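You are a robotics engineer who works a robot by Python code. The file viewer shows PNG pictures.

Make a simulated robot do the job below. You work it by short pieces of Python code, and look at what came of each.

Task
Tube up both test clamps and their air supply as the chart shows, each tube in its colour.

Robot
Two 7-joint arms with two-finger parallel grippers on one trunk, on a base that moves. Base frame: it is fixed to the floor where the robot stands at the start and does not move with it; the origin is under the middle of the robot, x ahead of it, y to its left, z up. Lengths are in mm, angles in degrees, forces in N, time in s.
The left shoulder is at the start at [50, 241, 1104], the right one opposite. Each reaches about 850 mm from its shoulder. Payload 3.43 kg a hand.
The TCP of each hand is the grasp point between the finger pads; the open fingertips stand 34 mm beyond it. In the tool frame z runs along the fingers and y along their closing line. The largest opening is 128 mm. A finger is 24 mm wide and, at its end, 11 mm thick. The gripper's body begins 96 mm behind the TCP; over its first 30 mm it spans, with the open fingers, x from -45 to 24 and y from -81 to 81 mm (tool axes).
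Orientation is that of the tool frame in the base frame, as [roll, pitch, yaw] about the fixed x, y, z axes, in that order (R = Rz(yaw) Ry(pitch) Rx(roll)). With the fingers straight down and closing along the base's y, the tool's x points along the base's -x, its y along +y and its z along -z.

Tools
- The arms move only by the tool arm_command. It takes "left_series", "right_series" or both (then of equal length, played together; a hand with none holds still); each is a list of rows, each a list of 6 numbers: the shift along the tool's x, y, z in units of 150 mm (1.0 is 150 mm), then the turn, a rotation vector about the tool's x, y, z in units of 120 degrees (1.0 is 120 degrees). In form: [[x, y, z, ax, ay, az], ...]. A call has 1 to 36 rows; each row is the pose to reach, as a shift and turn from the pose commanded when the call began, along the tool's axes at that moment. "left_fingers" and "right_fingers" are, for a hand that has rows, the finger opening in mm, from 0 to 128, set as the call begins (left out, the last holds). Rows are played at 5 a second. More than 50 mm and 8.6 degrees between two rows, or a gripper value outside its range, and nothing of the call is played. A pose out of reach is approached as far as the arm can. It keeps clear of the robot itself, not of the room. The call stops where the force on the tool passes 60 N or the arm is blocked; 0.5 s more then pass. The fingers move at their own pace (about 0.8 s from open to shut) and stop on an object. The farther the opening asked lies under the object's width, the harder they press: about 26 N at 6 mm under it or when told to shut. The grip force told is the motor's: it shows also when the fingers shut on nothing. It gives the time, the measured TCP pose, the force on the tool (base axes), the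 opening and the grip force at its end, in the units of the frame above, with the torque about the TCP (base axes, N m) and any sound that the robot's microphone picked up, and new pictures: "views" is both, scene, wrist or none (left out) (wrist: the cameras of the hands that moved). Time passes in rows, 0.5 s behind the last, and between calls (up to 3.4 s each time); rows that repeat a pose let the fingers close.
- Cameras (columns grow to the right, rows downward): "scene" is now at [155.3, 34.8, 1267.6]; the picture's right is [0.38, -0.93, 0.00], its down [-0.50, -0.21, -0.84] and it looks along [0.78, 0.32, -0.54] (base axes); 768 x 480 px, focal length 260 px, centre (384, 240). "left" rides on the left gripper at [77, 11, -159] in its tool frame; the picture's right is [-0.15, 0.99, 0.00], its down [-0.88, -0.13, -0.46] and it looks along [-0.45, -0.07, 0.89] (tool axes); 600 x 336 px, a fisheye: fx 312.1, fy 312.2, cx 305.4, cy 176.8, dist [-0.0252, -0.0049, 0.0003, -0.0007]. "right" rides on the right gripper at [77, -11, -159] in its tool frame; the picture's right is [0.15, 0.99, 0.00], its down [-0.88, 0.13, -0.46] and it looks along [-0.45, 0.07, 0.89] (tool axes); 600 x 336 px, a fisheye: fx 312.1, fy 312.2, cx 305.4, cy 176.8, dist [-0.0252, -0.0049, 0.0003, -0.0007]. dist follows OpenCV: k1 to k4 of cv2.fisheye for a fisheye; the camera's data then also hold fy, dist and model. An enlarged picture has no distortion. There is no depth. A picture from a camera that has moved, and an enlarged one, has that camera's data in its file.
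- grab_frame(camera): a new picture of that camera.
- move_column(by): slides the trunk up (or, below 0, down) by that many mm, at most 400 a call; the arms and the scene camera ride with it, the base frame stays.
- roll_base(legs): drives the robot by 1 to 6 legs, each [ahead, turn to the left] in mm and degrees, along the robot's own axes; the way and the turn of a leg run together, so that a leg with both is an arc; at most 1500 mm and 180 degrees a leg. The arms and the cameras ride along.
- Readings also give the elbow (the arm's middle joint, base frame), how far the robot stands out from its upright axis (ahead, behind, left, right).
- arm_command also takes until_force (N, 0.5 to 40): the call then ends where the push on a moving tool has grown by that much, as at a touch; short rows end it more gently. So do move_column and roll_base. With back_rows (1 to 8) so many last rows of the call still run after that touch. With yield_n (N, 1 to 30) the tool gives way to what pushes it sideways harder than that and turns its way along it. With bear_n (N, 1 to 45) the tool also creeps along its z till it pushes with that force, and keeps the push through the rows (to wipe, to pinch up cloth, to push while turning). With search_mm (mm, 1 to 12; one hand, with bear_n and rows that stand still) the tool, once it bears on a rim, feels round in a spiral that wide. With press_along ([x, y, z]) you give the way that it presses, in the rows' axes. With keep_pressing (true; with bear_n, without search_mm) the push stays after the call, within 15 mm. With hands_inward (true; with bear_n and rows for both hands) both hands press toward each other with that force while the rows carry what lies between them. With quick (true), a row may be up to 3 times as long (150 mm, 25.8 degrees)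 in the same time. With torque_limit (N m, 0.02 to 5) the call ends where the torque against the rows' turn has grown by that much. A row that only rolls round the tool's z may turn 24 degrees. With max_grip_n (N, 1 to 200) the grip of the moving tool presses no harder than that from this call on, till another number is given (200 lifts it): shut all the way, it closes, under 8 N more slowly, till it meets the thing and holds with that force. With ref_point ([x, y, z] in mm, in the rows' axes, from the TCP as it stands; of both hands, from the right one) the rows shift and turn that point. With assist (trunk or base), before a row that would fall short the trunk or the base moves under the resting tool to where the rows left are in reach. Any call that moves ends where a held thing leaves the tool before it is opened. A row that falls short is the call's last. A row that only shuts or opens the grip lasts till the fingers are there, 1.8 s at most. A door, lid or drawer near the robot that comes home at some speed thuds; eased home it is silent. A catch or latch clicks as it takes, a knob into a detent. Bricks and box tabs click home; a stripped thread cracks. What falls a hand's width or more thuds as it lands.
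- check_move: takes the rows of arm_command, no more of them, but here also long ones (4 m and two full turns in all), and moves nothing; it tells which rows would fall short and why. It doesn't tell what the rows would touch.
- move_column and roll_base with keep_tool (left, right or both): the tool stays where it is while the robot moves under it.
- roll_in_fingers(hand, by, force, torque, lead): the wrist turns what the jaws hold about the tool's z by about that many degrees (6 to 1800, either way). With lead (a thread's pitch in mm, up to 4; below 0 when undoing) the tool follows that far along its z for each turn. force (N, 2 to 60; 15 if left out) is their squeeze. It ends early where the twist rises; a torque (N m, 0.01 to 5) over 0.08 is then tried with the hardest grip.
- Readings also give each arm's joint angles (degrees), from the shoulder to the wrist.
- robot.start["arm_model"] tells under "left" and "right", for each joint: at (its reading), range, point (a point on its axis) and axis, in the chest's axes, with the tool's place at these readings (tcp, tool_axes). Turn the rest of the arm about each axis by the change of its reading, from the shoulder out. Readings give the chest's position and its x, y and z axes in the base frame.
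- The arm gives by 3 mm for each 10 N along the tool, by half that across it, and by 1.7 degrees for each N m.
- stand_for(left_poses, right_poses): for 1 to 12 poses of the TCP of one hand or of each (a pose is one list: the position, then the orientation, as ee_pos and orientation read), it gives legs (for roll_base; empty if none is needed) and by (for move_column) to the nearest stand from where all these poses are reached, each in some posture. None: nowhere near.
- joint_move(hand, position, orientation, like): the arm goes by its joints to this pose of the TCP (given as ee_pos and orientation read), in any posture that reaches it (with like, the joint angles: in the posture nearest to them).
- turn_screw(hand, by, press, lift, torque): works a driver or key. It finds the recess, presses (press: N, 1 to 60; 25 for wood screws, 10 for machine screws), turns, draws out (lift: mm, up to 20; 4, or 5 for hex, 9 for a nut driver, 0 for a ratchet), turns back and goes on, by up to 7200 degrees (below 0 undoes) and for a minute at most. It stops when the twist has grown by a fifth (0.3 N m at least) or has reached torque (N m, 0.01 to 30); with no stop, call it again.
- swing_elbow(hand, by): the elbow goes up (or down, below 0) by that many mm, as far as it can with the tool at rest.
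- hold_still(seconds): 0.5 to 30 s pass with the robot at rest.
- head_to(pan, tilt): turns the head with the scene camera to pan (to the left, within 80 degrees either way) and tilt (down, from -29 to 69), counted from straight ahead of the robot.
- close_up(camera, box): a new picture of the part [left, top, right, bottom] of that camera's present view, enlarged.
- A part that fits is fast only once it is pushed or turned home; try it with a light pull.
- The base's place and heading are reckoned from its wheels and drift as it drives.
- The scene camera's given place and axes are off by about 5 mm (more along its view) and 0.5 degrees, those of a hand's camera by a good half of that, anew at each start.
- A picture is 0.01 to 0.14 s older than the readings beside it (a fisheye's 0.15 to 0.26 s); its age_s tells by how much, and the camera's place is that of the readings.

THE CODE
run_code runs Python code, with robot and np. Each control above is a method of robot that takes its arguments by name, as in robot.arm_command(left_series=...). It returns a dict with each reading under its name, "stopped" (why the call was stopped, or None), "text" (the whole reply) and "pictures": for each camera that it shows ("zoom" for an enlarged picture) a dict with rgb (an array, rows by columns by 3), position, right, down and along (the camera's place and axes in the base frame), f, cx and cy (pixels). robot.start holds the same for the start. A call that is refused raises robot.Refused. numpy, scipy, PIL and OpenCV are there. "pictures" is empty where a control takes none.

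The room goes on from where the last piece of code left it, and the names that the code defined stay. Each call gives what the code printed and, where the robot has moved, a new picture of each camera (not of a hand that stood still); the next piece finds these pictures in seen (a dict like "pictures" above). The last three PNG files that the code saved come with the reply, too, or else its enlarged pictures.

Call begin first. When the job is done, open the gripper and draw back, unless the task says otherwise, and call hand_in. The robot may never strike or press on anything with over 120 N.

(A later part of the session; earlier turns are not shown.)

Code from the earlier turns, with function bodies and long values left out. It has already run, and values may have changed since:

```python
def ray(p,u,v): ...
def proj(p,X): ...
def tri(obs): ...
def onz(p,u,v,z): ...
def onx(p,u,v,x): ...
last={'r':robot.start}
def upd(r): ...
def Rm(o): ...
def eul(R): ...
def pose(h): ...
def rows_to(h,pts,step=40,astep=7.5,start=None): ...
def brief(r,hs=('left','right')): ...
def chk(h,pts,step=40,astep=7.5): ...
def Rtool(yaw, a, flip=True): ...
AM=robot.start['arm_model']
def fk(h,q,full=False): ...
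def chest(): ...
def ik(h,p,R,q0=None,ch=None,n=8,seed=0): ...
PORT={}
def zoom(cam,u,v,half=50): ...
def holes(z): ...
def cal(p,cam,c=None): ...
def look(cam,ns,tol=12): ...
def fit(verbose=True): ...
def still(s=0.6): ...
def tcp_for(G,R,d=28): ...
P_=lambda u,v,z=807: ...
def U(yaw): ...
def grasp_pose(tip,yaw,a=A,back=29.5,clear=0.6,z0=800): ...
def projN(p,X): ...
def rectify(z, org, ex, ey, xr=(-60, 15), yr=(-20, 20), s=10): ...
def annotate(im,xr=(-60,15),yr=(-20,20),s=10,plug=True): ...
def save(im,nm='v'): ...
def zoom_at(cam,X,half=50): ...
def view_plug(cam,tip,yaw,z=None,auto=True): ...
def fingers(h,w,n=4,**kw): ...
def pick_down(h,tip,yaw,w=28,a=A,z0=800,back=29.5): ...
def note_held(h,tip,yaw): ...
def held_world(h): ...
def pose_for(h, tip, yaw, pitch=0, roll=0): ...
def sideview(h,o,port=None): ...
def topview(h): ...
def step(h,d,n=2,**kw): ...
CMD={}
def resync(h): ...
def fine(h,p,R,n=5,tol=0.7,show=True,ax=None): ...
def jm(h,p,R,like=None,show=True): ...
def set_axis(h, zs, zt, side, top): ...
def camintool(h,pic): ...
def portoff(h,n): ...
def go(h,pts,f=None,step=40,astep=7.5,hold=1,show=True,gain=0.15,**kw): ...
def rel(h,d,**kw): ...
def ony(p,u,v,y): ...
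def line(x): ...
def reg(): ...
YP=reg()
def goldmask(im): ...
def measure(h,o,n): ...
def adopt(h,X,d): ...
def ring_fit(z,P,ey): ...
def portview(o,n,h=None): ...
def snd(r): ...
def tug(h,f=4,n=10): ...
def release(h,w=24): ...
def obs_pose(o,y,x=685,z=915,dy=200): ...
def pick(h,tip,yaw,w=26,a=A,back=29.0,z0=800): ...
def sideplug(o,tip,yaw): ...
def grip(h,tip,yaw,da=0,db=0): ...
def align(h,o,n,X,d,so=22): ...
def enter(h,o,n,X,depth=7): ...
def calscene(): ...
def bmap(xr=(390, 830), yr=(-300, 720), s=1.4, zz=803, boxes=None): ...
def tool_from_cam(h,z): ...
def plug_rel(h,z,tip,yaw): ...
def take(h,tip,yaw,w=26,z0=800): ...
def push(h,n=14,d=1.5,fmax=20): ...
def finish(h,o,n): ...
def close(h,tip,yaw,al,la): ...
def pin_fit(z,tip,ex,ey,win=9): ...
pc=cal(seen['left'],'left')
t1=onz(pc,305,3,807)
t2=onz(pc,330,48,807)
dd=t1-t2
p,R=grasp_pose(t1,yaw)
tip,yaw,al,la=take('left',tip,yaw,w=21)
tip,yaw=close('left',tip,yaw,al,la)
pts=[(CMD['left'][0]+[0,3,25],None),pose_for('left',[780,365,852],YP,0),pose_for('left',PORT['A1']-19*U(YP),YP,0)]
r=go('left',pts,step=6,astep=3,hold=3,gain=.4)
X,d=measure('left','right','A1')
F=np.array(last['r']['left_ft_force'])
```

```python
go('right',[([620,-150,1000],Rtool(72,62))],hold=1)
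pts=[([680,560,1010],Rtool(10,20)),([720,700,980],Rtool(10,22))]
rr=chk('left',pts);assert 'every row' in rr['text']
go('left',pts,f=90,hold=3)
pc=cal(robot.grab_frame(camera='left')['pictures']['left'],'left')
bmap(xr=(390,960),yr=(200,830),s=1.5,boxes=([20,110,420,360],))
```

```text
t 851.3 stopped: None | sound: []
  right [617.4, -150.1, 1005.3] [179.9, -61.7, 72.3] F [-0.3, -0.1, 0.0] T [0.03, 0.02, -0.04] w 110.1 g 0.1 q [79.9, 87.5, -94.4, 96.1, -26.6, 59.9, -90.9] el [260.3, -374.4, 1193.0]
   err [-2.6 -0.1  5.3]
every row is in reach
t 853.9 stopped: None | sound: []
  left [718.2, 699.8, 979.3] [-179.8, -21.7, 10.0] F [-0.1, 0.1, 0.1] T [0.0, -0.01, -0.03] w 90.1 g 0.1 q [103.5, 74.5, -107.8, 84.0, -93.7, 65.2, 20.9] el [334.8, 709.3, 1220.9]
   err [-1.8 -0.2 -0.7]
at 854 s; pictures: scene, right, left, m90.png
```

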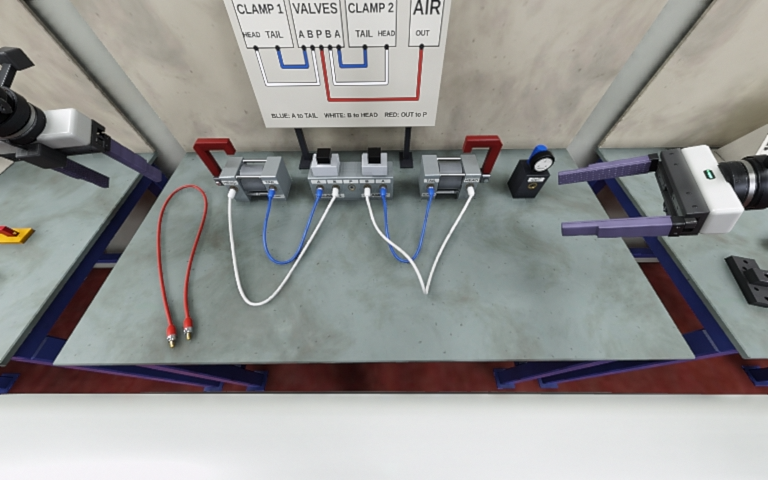

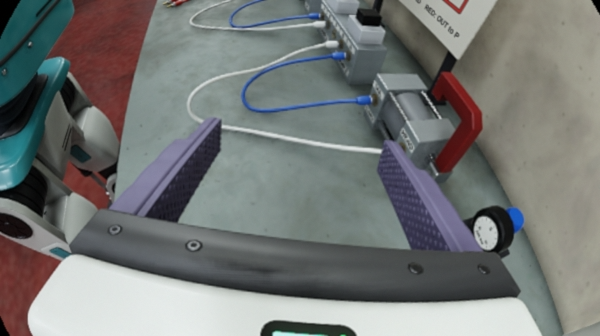

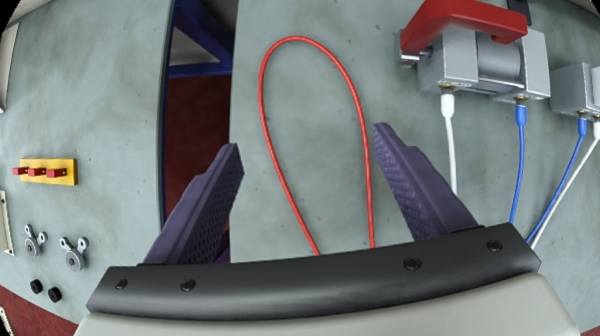

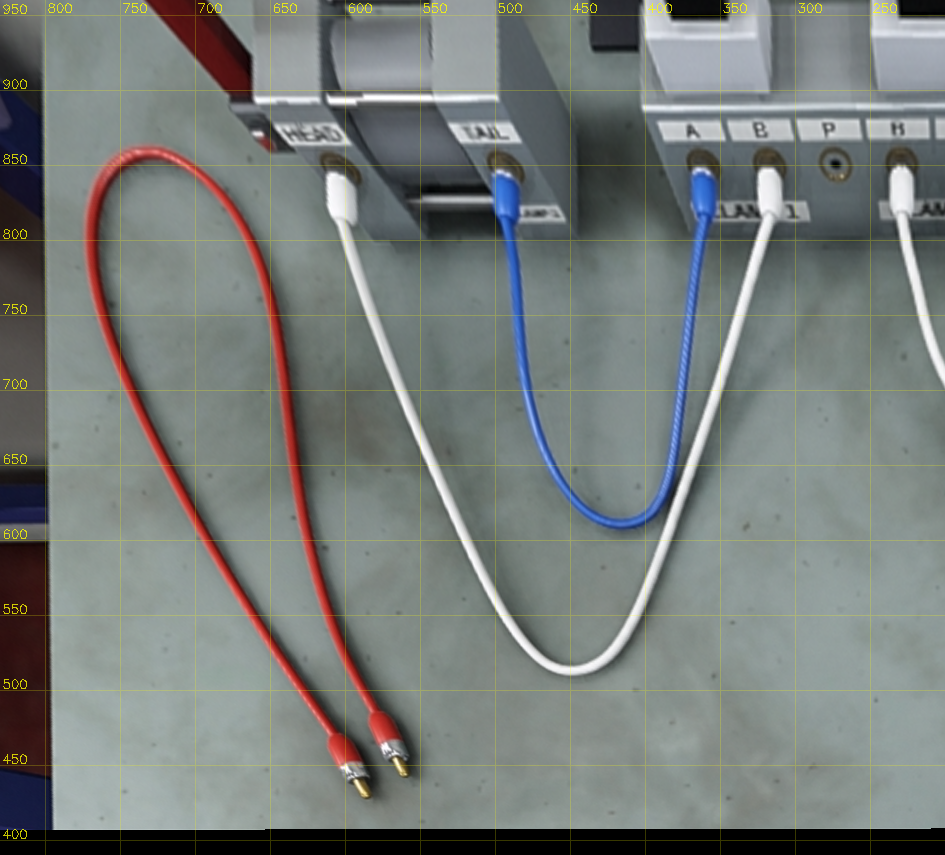

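```python
import inspect
print(PORT)
r=robot.grab_frame(camera='scene')
from PIL import Image
Image.fromarray(r['pictures']['scene']['rgb']).resize((1536,960)).save('scene_now.png')
print(pose('left'),pose('right'))
```

```text
{'T1': array([801.7, 463.9, 850. ]), 'A1': array([802.9, 343.9, 850. ]), 'B1': array([803.4, 303.9, 850. ]), 'P': array([803.8, 263.9, 850. ]), 'B2': array([804.2, 223.9, 850. ]), 'A2': array([804.7, 183.9, 850. ]), 'T2': array([805.9,  63.9, 850. ]), 'H2': array([807. , -36.1, 850. ]), 'OUT': array([ 808.7, -196.1,  850. ]), 'H1': array([800.6, 563.9, 850. ])}
(array([718.2, 699.8, 979.3]), array([[ 0.9,  0.2,  0.4],
       [ 0.2, -1. ,  0.1],
       [ 0.4, -0. , -0.9]])) (array([ 617.7, -149.9, 1005.4]), array([[ 0.1,  1. ,  0.3],
       [ 0.5, -0.3,  0.8],
       [ 0.9,  0. , -0.5]]))
at 854 s; pictures: scene_now.png
```

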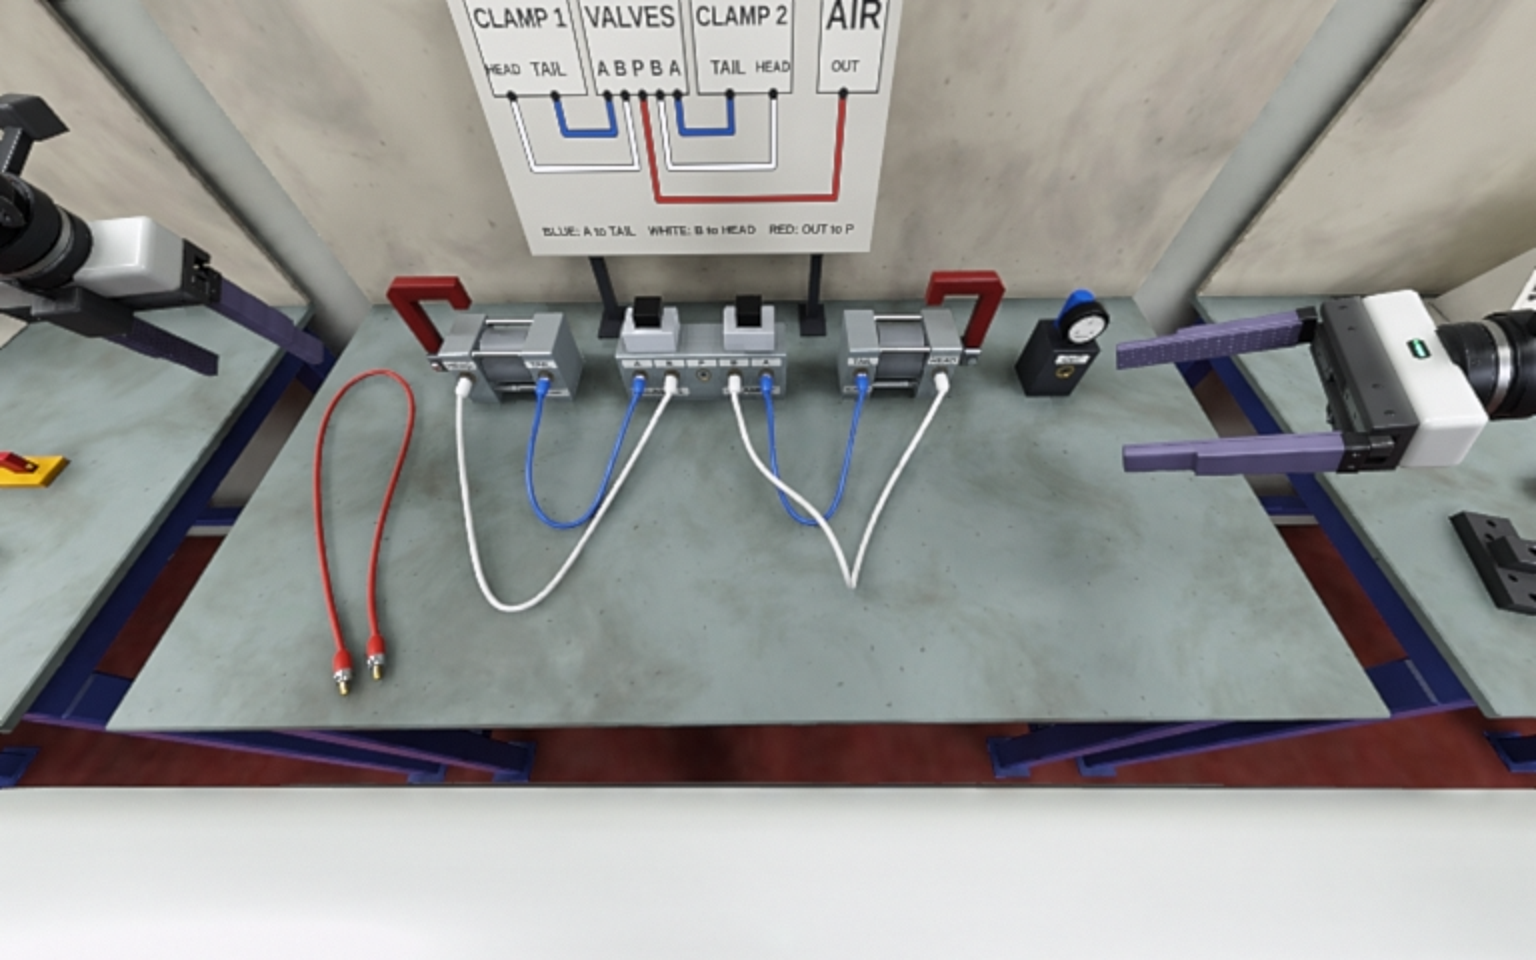

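```python
bmap(xr=(390,900),yr=(200,820),s=1.6,boxes=([100,150,420,380],))
print(last['r']['left_joint_angles'] if 'left_joint_angles' in last['r'] else list(last['r'].keys()))
```

```text
['stopped', 'text', 'time', 'left_ee_pos', 'left_orientation', 'left_ft_force', 'left_mean force', 'left_torque', 'left_gripper_width', 'left_grasp_force', 'left_joint angles', 'left_elbow', 'right_ee_pos', 'right_orientation', 'right_ft_force', 'right_mean force', 'right_torque', 'right_gripper_width', 'right_grasp_force', 'right_joint angles', 'right_elbow', "left joints allow a turn about the tool's z of", 'trunk travel left (down, up)', 'robot x, y, heading', 'stands out', 'chest position', 'chest axes', 'head pan, tilt', 'pictures']
at 854 s; pictures: m91.png
```

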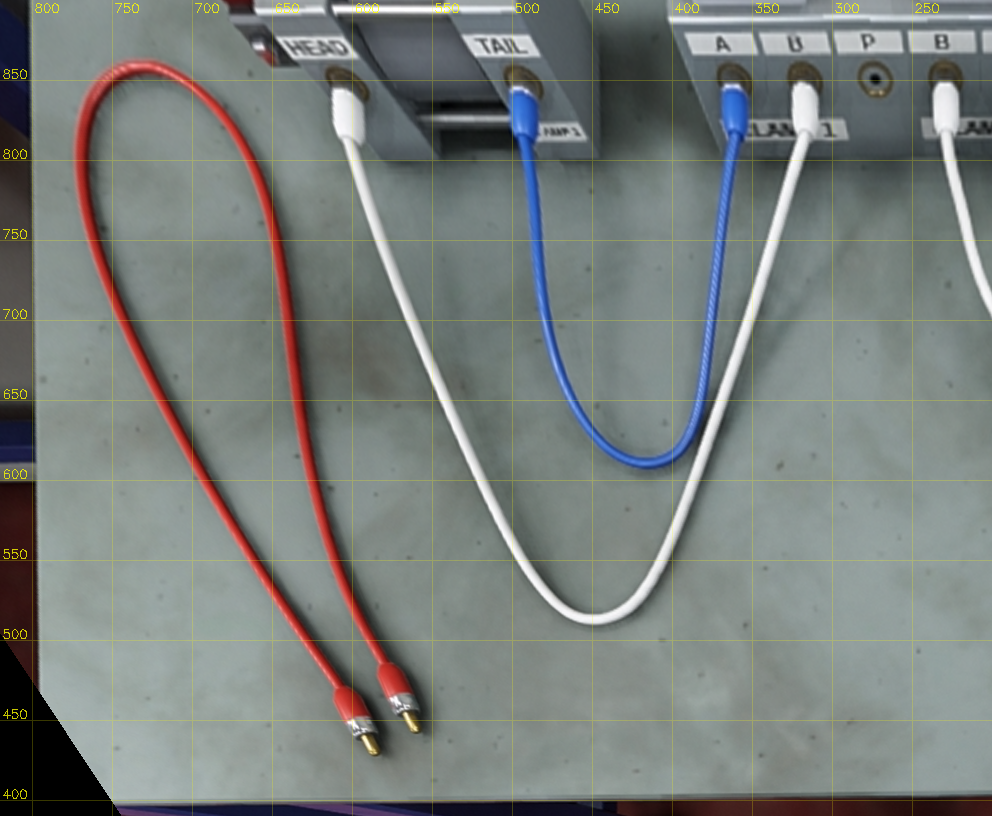

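```python
for k in ['trunk travel left (down, up)','chest position','stands out','left_joint angles','right_joint angles','left_elbow']:print(k,last['r'][k])
r=upd(robot.head_to(pan=15,tilt=-20))
Image.fromarray(r['pictures']['scene']['rgb']).resize((1152,720)).save('up.png')
r=upd(robot.head_to(pan=0,tilt=56))
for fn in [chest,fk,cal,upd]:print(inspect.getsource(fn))
print(AM['left']['range'])
```

```text
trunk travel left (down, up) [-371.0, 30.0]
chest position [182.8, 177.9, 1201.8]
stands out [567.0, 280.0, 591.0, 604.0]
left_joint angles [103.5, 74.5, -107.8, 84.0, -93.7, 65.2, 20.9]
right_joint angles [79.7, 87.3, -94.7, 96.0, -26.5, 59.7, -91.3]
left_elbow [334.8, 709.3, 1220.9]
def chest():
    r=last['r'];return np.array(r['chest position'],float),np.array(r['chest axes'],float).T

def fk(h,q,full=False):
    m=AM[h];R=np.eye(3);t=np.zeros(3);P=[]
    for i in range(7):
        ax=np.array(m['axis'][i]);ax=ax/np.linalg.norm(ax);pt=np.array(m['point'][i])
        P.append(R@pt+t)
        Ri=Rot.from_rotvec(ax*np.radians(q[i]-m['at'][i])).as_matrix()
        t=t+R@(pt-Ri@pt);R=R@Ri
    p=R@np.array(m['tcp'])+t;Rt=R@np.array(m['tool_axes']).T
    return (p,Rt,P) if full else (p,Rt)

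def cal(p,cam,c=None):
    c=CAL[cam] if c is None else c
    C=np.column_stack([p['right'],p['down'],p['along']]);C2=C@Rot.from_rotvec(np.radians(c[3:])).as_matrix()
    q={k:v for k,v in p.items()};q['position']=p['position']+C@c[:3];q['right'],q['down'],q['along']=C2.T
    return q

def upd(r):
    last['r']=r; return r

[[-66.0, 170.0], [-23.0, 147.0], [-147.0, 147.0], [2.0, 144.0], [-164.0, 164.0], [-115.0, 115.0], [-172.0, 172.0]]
at 858 s; pictures: scene, up.png
```

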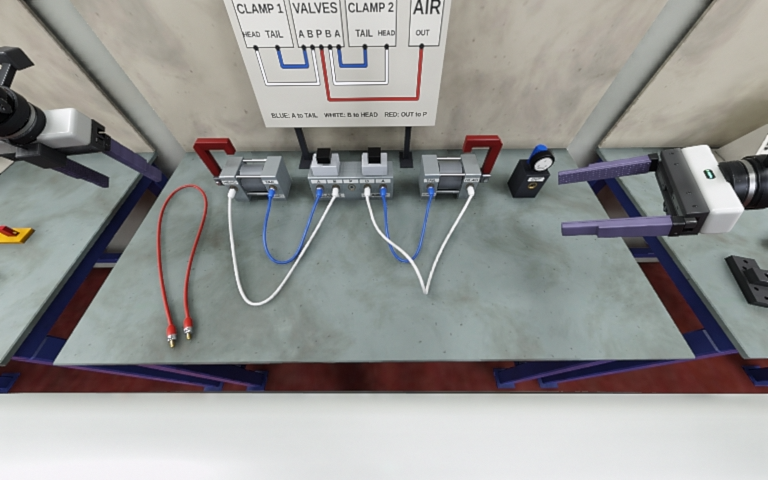

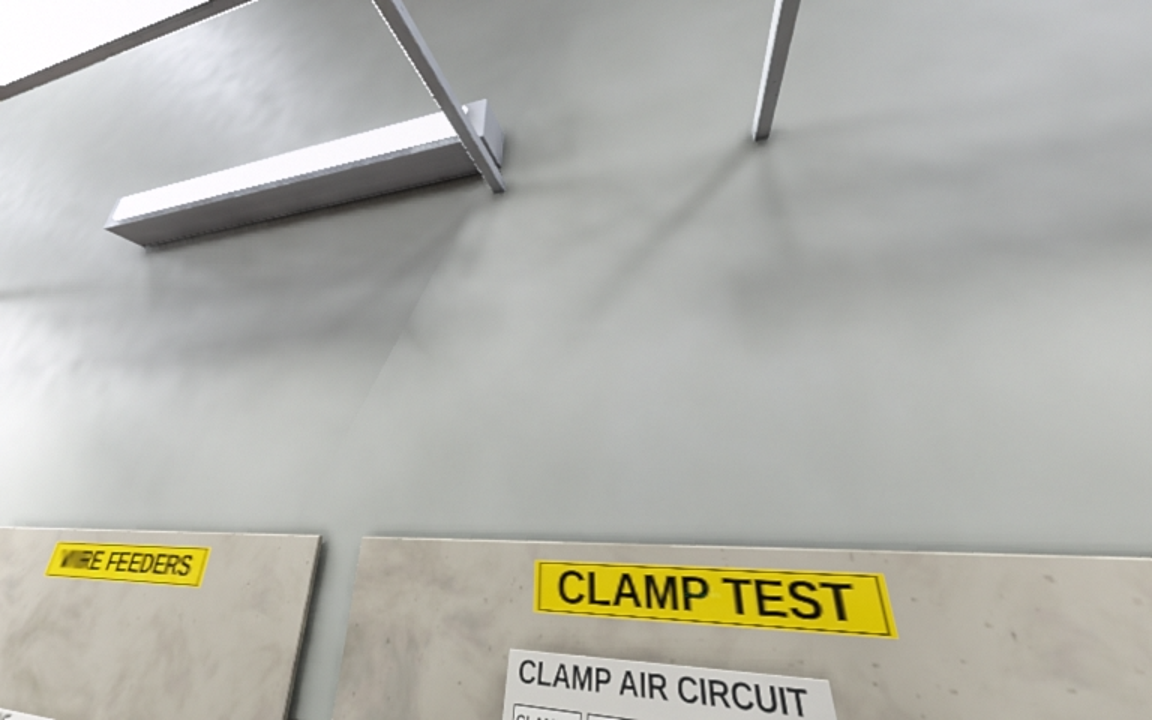

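```python
resync('left');resync('right')
pr=[((560,-370,1020),Rtool(62,65))]
chk('right',pr)
G=np.array([778,656,803.]);gy=13
p,R=grasp_pose(G,gy,a=20,back=0)
chk('left',[(p+[0,0,60],R),(p,R)])
go('right',pr,f=60)
go('left',[(p+[0,0,50],R)],f=30,step=25,hold=3)
z=zoom_at('left',G,70)
save(annotate(rectify(z,G,U(gy),U(gy+90),(-40,40),(-25,25))[0],(-40,40),(-25,25),plug=False))
```

```text
every row is in reach
every row is in reach
t 859.4 stopped: None | sound: []
  right [560.9, -365.8, 1015.9] [-179.8, -65.1, 62.0] F [-0.7, -0.6, -0.6] T [0.01, 0.0, 0.02] w 59.5 g 0.1 q [73.2, 92.7, -93.8, 59.5, -14.3, 89.0, -108.5] el [236.2, -374.7, 1200.5]
   err [ 0.9  4.2 -4.1]
t 861.0 stopped: None | sound: []
  left [765.5, 654.4, 887.2] [179.7, -20.3, 12.9] F [-0.9, -0.1, 0.3] T [-0.02, 0.02, 0.01] w 29.7 g 0.1 q [95.0, 60.3, -115.0, 74.3, -92.0, 52.7, 29.9] el [402.5, 677.0, 1204.3]
   err [-1.2  1.   0.5]
at 861 s; pictures: scene, right, left, v92.png
```

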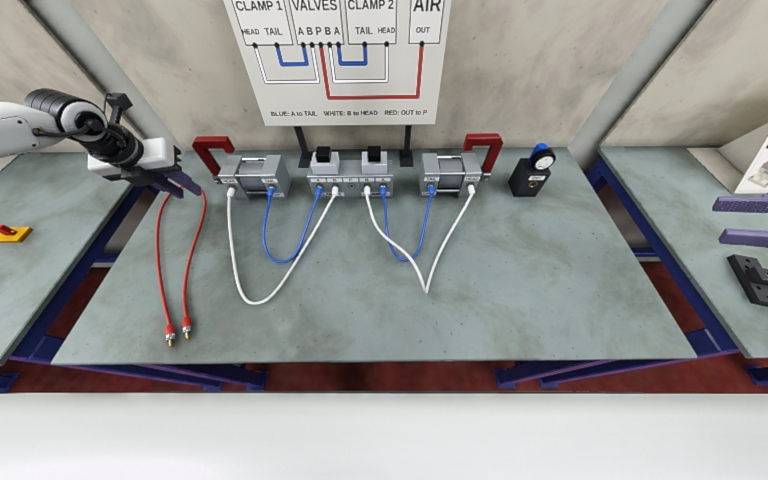

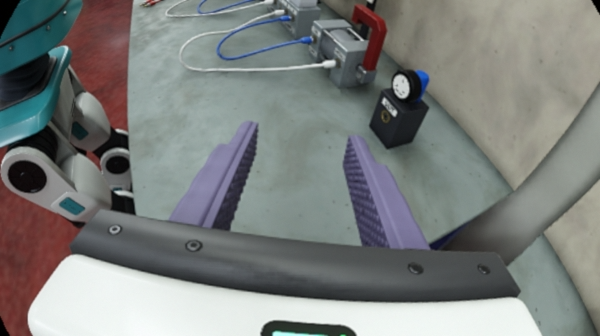

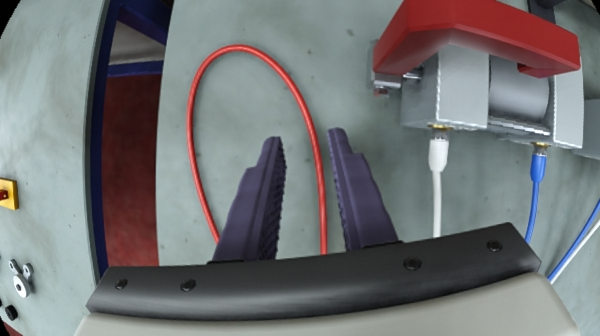

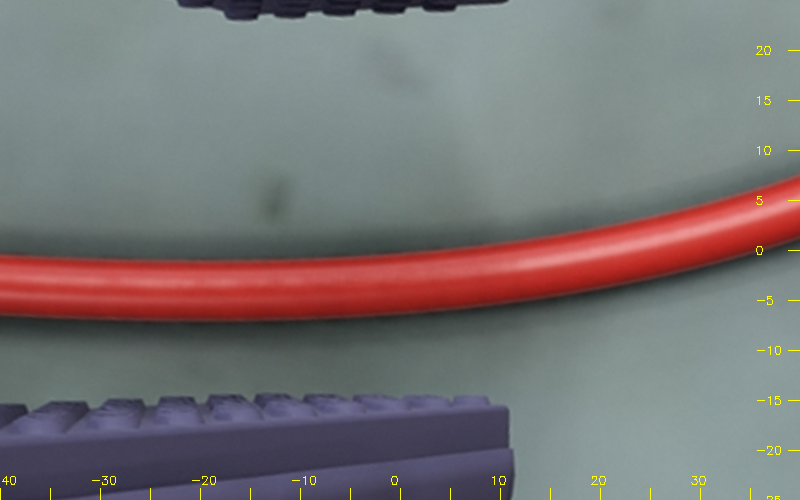

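```python
pl=cal(robot.grab_frame(camera='left')['pictures']['left'],'left')
zs=cal(robot.close_up(camera='scene',box=[170,110,290,220])['pictures']['zoom'],'scene')
Image.fromarray(zs['rgb']).save('zs.png');print(zs['rgb'].shape)
zl=cal(robot.close_up(camera='left',box=[340,0,600,160])['pictures']['zoom'],'left')
Image.fromarray(zl['rgb']).save('zl.png');print(zl['rgb'].shape, pl['position'])
```

```text
(480, 768, 3)
(600, 600, 3) [ 785.2  649.2 1064.9]
at 861 s; pictures: zs.png, zl.png
```

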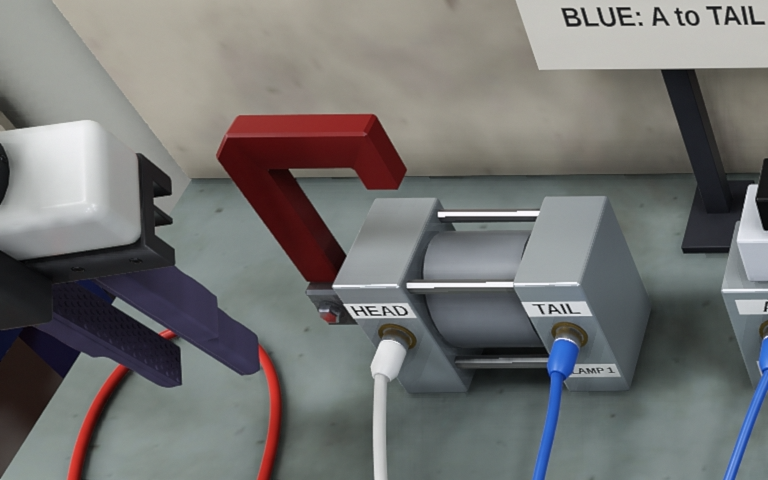

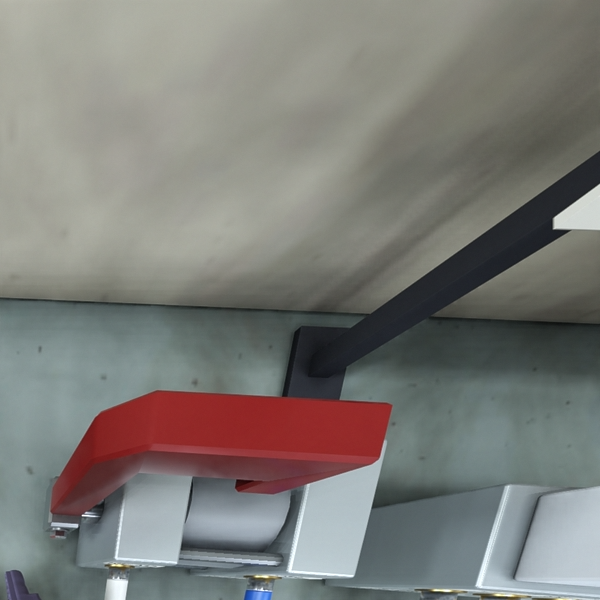

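```python
print(tri([(zs,238,115),(zl,158,391)]));print(tri([(zs,226,137),(zl,148,445)]));print(tri([(zs,374,114),(zl,391,404)]));print(tri([(zs,217,157),(zl,90,462)]))
```

```text
(array([846.2, 605.6, 964.9]), [1.0, 1.0])
(array([830.5, 606. , 963.5]), [1.6, 1.6])
(array([847.3, 535.7, 964.1]), [0.8, 0.8])
(array([830.6, 619.4, 950.2]), [0.4, 0.4])
at 861 s; pictures: none, as the robot has not moved
```

```python
G=np.array([773,650.8,803.]);gy=14
p,R=pick('left',G,gy,w=20,a=5,back=0)
z=zoom_at('left',G,60)
save(annotate(rectify(z,G,U(gy),U(gy+90),(-40,40),(-25,25))[0],(-40,40),(-25,25),plug=False))
print(last['r']['left_ft_force'],snd(last['r']))
```

```text
t 865.7 stopped: stopped in row 7 (left hand): the force on the tool changed by as much as was asked; the commanded pose now lies on the row's line, as far along as the tool got | sound: []
  left [769.9, 648.8, 834.4] [180.0, -5.2, 14.0] F [-0.2, -0.5, 0.4] T [0.03, 0.0, -0.01] w 19.7 g 0.1 q [84.6, 44.2, -111.1, 45.2, -76.0, 64.7, 13.6] el [466.6, 620.4, 1169.5]
   err [-0.2 -1.3  3.5]
touch dz [-0.2 -1.3 -0.5]
[-0.2, -0.5, 0.4] []
at 866 s; pictures: scene, left, v93.png
```

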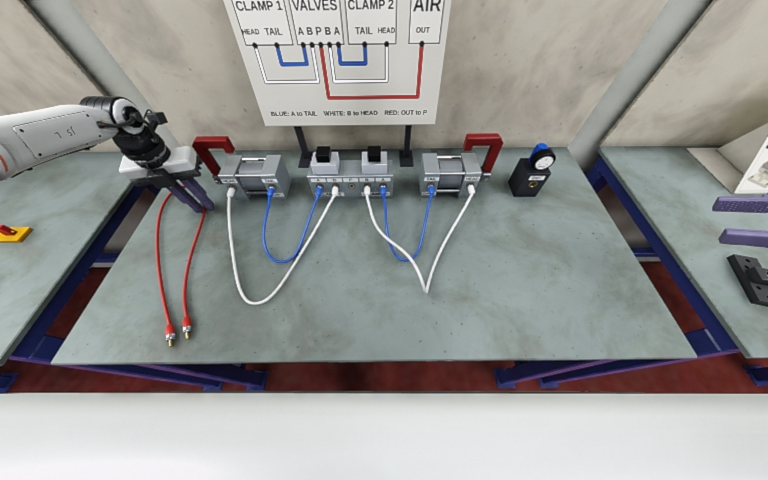

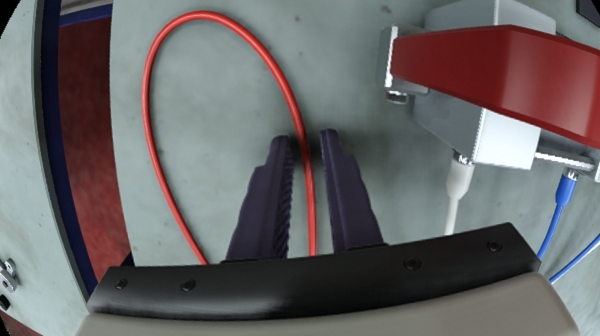

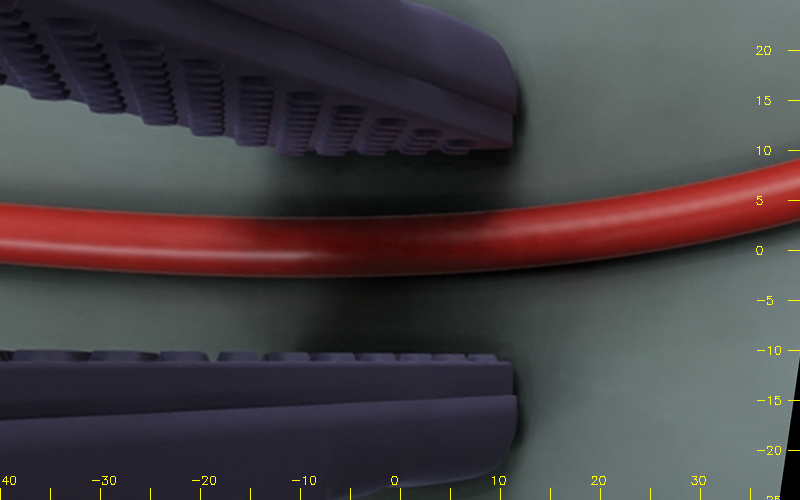

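```python
rel('left',[0,0,0.2],step=2,show=False)
fingers('left',0,8,max_grip_n=13)
c=CMD['left'][0]
r=go('left',[(c+[-2,2,25],Rtool(14,8)),(c+[-10,10,80],Rtool(14,20)),(c+[-25,15,150],Rtool(14,30))],step=14,astep=4,hold=2)
print(snd(r))
```

```text
t 868.7 stopped: None | sound: []
  left [770.3, 648.8, 834.5] [179.8, -5.1, 13.9] F [-1.2, 0.0, -0.5] T [-0.02, 0.01, 0.0] w 5.7 g 13.6 q [84.5, 44.1, -111.0, 44.9, -75.8, 64.8, 13.4] el [466.0, 619.8, 1171.2]
t 871.9 stopped: None | sound: []
  left [745.8, 664.6, 985.4] [180.0, -29.7, 14.1] F [-0.1, 0.8, -0.5] T [0.0, -0.01, -0.01] w 5.7 g 13.4 q [105.0, 72.5, -110.2, 91.0, -103.3, 59.3, 37.5] el [345.6, 707.6, 1218.6]
   err [0.9 0.8 0.8]
[]
at 872 s; pictures: scene, left
```

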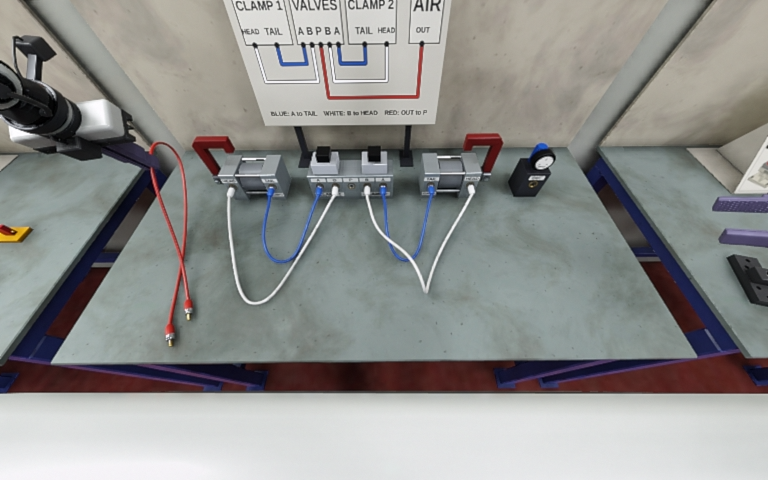

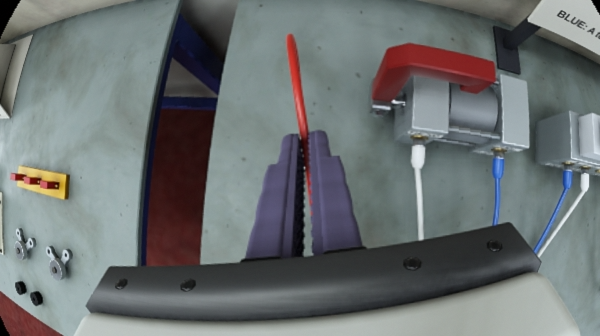

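```python
pts=[((710,660,1100),Rtool(10,45)),((660,650,1230),Rtool(0,55))]
chk('left',pts)
r=go('left',pts,step=14,astep=4,hold=2);print(snd(r))
```

```text
every row is in reach
t 876.4 stopped: None | sound: []
  left [660.7, 652.2, 1232.1] [179.9, -54.9, 0.2] F [-0.2, 0.2, -0.5] T [-0.03, 0.02, 0.0] w 5.7 g 13.8 q [120.6, 94.0, -85.1, 112.7, -96.2, 71.6, 19.9] el [229.3, 727.7, 1197.8]
   err [0.7 2.2 2.1]
[]
at 876 s; pictures: scene, left
```

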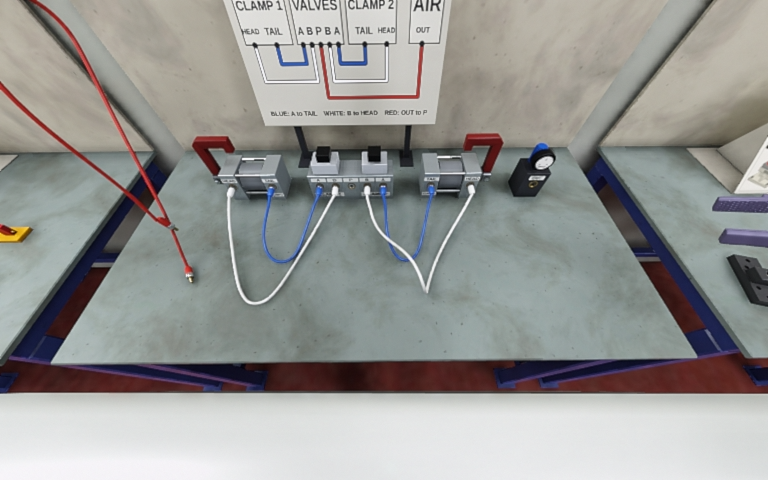

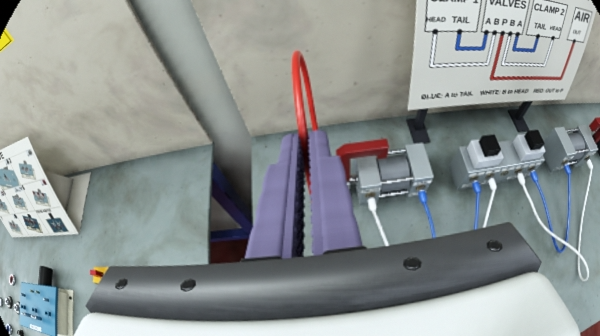

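```python
pts=[((610,630,1330),Rtool(-10,60)),((600,620,1410),Rtool(-20,62))]
chk('left',pts)
r=go('left',pts,step=12,astep=4,hold=5);print(snd(r))
r=upd(robot.head_to(pan=35,tilt=35))
```

```text
every row is in reach
t 884.5 stopped: None | sound: []
  left [602.7, 621.4, 1410.4] [-179.8, -61.8, -20.0] F [0.5, 0.9, -0.9] T [-0.01, 0.08, 0.0] w 5.7 g 13.4 q [131.1, 80.3, -66.1, 90.4, -76.1, 92.0, 0.6] el [279.3, 719.4, 1251.2]
   err [2.7 1.4 0.4]
[]
at 886 s; pictures: scene, left
```

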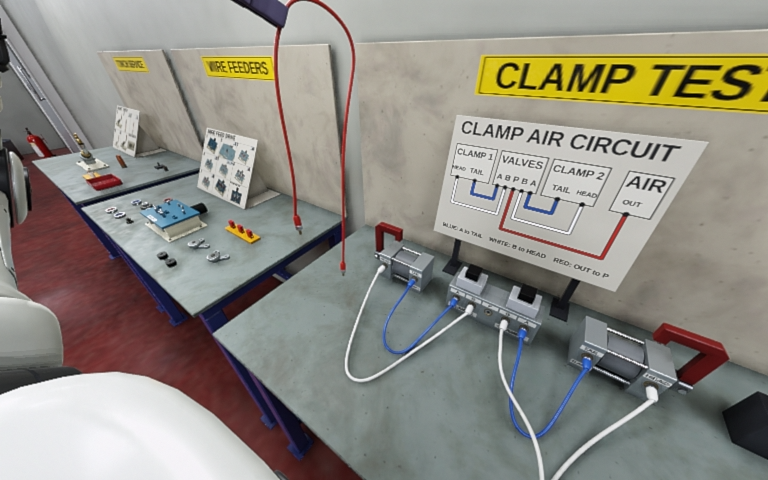

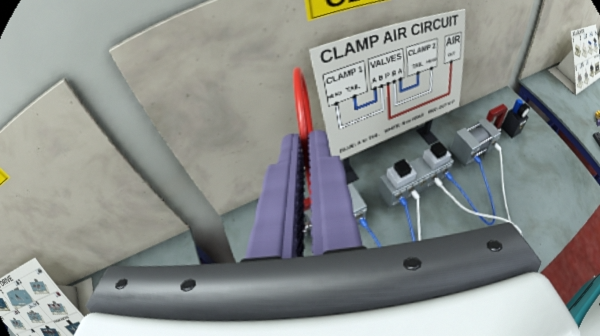

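```python
ps=cal(seen['scene'],'scene');p0,R0=pose('left');n=U(70)
for nm,(u,v) in dict(short=(300,234),long=(343,276),top=(305,0),far=(354,60)).items():
    o,d=ray(ps,u,v);X=o+d*((p0-o)@n)/(d@n);print(nm,X,'along',(X-p0)@U(-20),'dz',X[2]-p0[2])
for pts in ([((600,420,1410),Rtool(-50,62)),((610,200,1410),Rtool(-70,62)),((620,-40,1390),Rtool(-80,62))],
            [((600,420,1410),Rtool(-50,62)),((610,200,1410),Rtool(-70,62)),((650,-80,1340),Rtool(-70,62))],
            [((600,420,1410),Rtool(-50,62)),((610,200,1410),Rtool(-70,62)),((620,-120,1340),Rtool(-70,62))]):
    chk('left',pts)
    o=ik('left',*pts[-1],q0=np.array(last['r']['left_joint angles']),n=0)[0];print(o)
```

```text
short [ 588.   626.7 1055.9] along -15.509261559656686 dz -354.57563897908494
long [664.1 599.  895.4] along 65.42319176176008 dz -515.0795478927557
top [ 661.8  599.9 1416. ] along 62.993392310196754 dz 5.499724961948232
far [ 729.2  575.3 1346.9] along 134.7730909578223 dz -63.59452886780787
every row is in reach
(np.float64(0.08803522691622052), np.float64(0.002117650564205862), np.float64(26.1648841201793), array([120. ,   3.2, -72.7,  67.9, -61.3,  55. ,  -5.3]), array([ 498.5,  415.8, 1358.3]))
every row is in reach
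(np.float64(0.12481442258599969), np.float64(0.0025508891342688788), np.float64(21.08752359555304), array([118.2,  -1.9, -78.4,  69.2, -75.8,  47.2,  10.5]), array([ 503. ,  387.8, 1347.5]))
every row is in reach
(np.float64(0.19400642140858912), np.float64(0.004543434211037558), np.float64(15.265845575989584), array([121.7,  -7.7, -80.3,  67.1, -76.6,  45.1,  15.9]), array([ 489.8,  356.5, 1360.6]))
at 890 s; pictures: scene
```

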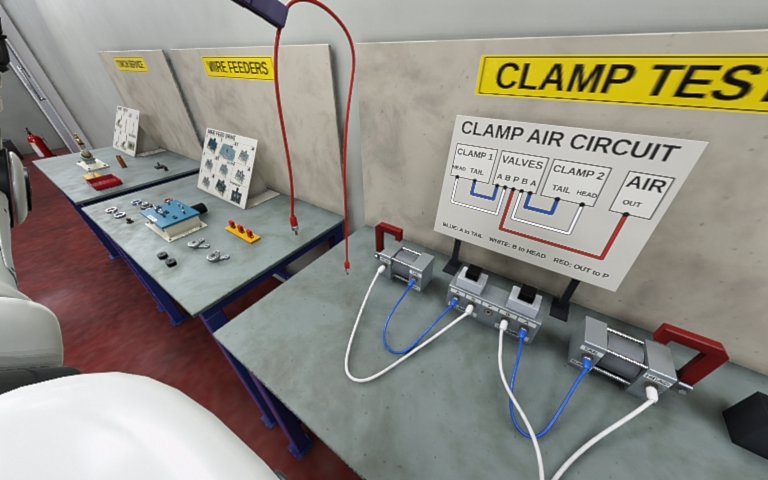

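```python
r=upd(robot.head_to(pan=0,tilt=48))
r=go('left',[((570,420,1420),Rtool(-50,62)),((570,220,1420),Rtool(-68,62))],step=15,astep=4,hold=0);print(snd(r))
pts=[((590,0,1415),Rtool(-74,62)),((640,-90,1365),Rtool(-74,62))]
rr=chk('left',pts)
if 'every row' in rr['text']:
    r=go('left',pts,step=13,astep=4,hold=6);print(snd(r))
```

```text
t 901.4 stopped: None | sound: []
  left [570.0, 220.8, 1421.9] [-179.2, -62.0, -68.6] F [0.1, 0.0, -0.8] T [0.02, 0.02, 0.02] w 5.7 g 13.9 q [126.9, 46.7, -69.3, 100.3, -53.7, 65.5, 4.4] el [412.9, 629.3, 1338.1]
   err [0.  0.8 1.9]
[]
every row is in reach
t 908.1 stopped: None | sound: []
  left [637.7, -88.5, 1364.3] [179.4, -62.2, -73.5] F [-0.5, 0.0, -0.7] T [0.03, 0.03, 0.02] w 5.7 g 13.7 q [122.5, -4.0, -80.1, 63.2, -63.9, 47.6, 1.5] el [489.7, 375.0, 1369.8]
   err [-2.3  1.5 -0.7]
[]
at 908 s; pictures: scene, left
```

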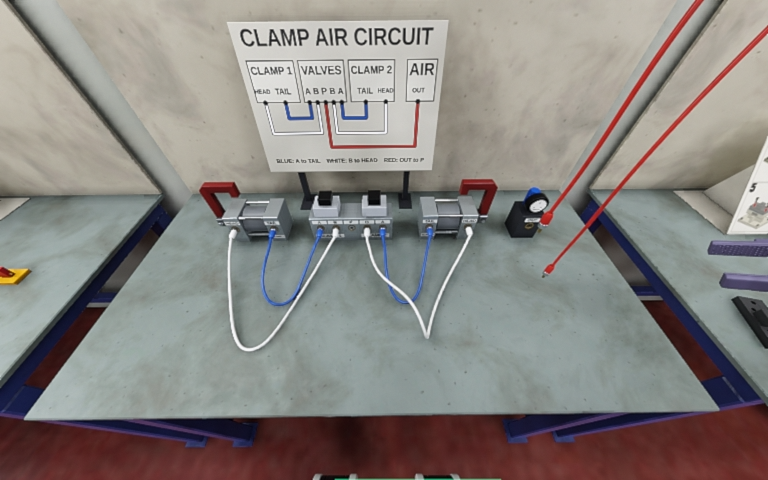

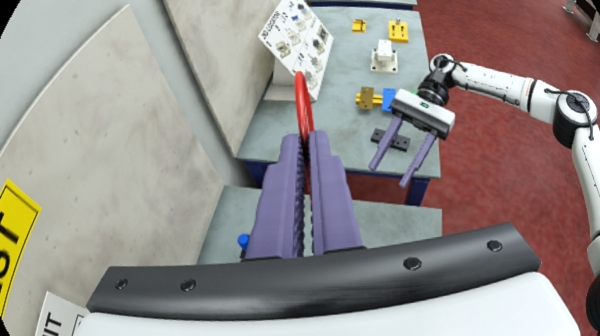

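```python
pts=[((670,-100,1335),Rtool(-70,62)),((668,-100,1310),Rtool(-70,62)),((620,-90,1270),Rtool(-72,62)),((560,-60,1225),Rtool(-74,62))]
rr=chk('left',pts)
if 'every row' in rr['text']:
    r=go('left',pts,step=9,astep=4,hold=3);print(snd(r))
```

```text
every row is in reach
t 917.4 stopped: None | sound: []
  left [559.9, -59.8, 1226.5] [179.5, -61.8, -73.6] F [0.3, -0.2, -0.5] T [0.0, 0.03, 0.03] w 5.7 g 13.4 q [127.6, 7.0, -99.8, 102.6, -90.3, 21.9, 41.5] el [480.2, 435.3, 1385.4]
   err [-0.1  0.2  1.5]
[]
at 917 s; pictures: scene, left
```

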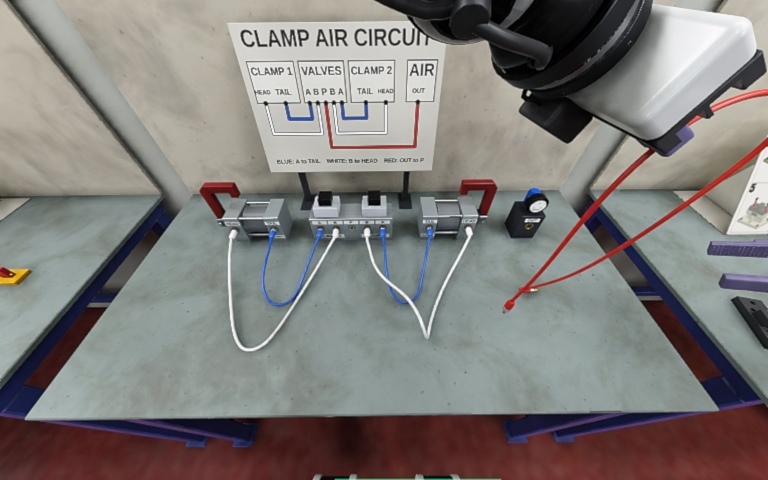

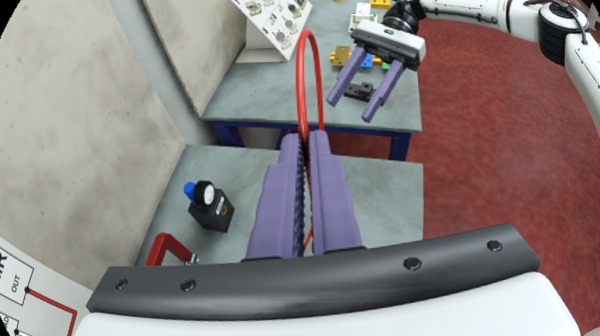

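```python
pts=[((600,0,1240),Rtool(-78,62)),((630,140,1238),Rtool(-82,62)),((650,225,1215),Rtool(-85,62)),((680,245,1185),Rtool(-85,62))]
rr=chk('left',pts)
if 'every row' in rr['text']:
    r=go('left',pts,step=12,astep=4,hold=4);print(snd(r))
```

```text
every row is in reach
t 928.1 stopped: None | sound: []
  left [679.4, 244.3, 1184.5] [-180.0, -62.1, -85.0] F [0.5, -0.1, -0.2] T [0.05, 0.02, 0.02] w 5.7 g 13.6 q [90.7, 50.2, -73.6, 95.3, -46.9, 58.8, -45.3] el [444.2, 643.9, 1206.8]
   err [-0.6 -0.7 -0.5]
[]
at 928 s; pictures: scene, left
```

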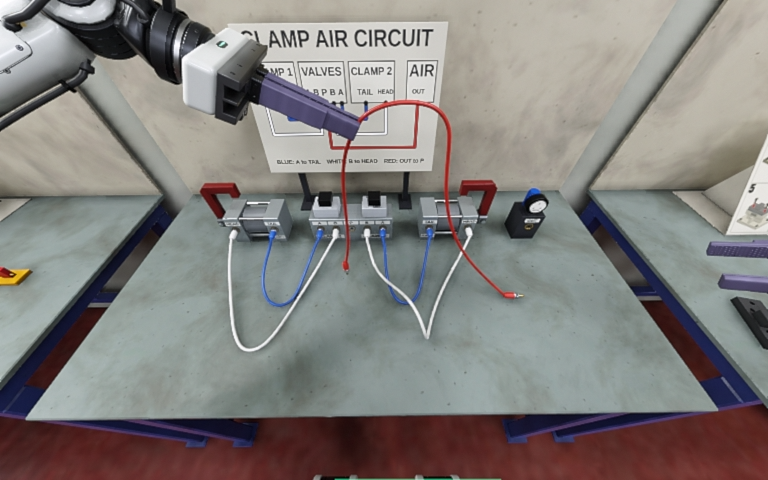

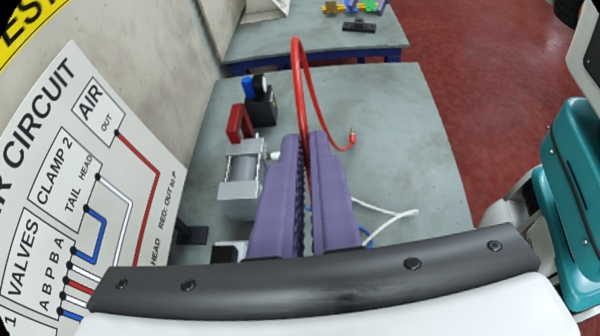

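```python
ps=cal(seen['scene'],'scene');print(onz(ps,347,272,830),onz(ps,522,296,807))
pts=[((685,250,1160),Rtool(-85,62)),((660,250,1143),Rtool(-85,62)),((610,250,1110),Rtool(-85,60)),((530,240,1030),Rtool(-85,52))]
rr=chk('left',pts+[((475,200,950),Rtool(-82,42)),((460,110,860),Rtool(-78,20))])
if 'every row' in rr['text']:
    r=go('left',pts,step=9,astep=4,hold=3);print(snd(r))
```

```text
[681.  267.3 830. ] [ 629.8 -131.6  807. ]
every row is in reach
t 937.8 stopped: None | sound: []
  left [530.1, 239.7, 1030.0] [179.9, -52.0, -85.1] F [0.9, 0.0, -0.1] T [0.02, 0.01, 0.0] w 5.7 g 13.5 q [84.7, 65.8, -89.1, 132.3, -71.3, 40.2, -29.5] el [375.7, 689.8, 1183.3]
   err [ 0.1 -0.3  0. ]
[]
at 938 s; pictures: scene, left
```

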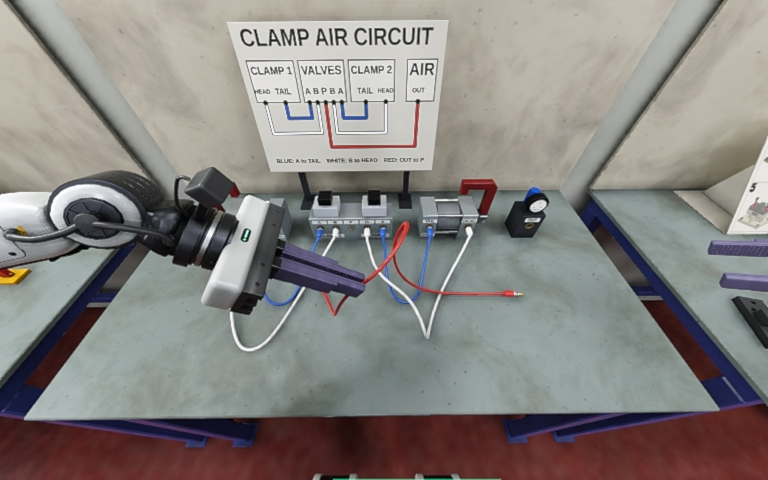

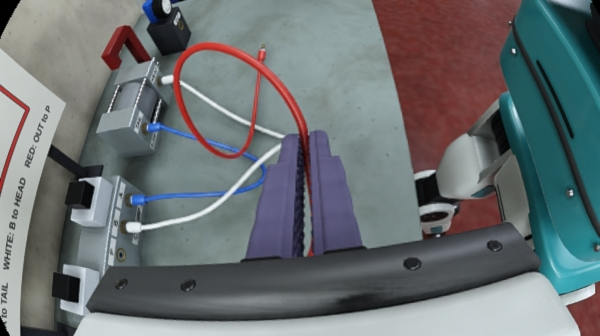

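```python
zs=cal(robot.close_up(camera='scene',box=[380,220,560,350])['pictures']['zoom'],'scene');Image.fromarray(zs['rgb']).save('zs.png')
G=np.array([632,-45,803.]);gy=90
p,R=grasp_pose(G,gy,a=3,back=0)
pts=[((600,-200,980),Rtool(80,30)),(p+[0,0,55],R)]
rr=chk('right',pts)
if 'every row' in rr['text']:
    go('right',pts,f=30,step=22,astep=6,hold=3)
    z=zoom_at('right',G,90)
    save(annotate(rectify(z,G,U(gy),U(gy+90),(-60,40),(-25,25))[0],(-60,40),(-25,25),plug=False))
```

```text
every row is in reach
t 942.1 stopped: None | sound: []
  right [632.6, -47.5, 886.5] [179.7, -3.1, 89.8] F [-0.3, 0.2, -1.0] T [0.02, 0.05, -0.02] w 29.8 g 0.0 q [81.3, 50.1, -92.2, 104.4, -96.1, 80.3, -35.2] el [441.8, -289.3, 1162.1]
   err [ 0.6 -0.7 -3.7]
at 942 s; pictures: scene, right, zs.png, v94.png
```

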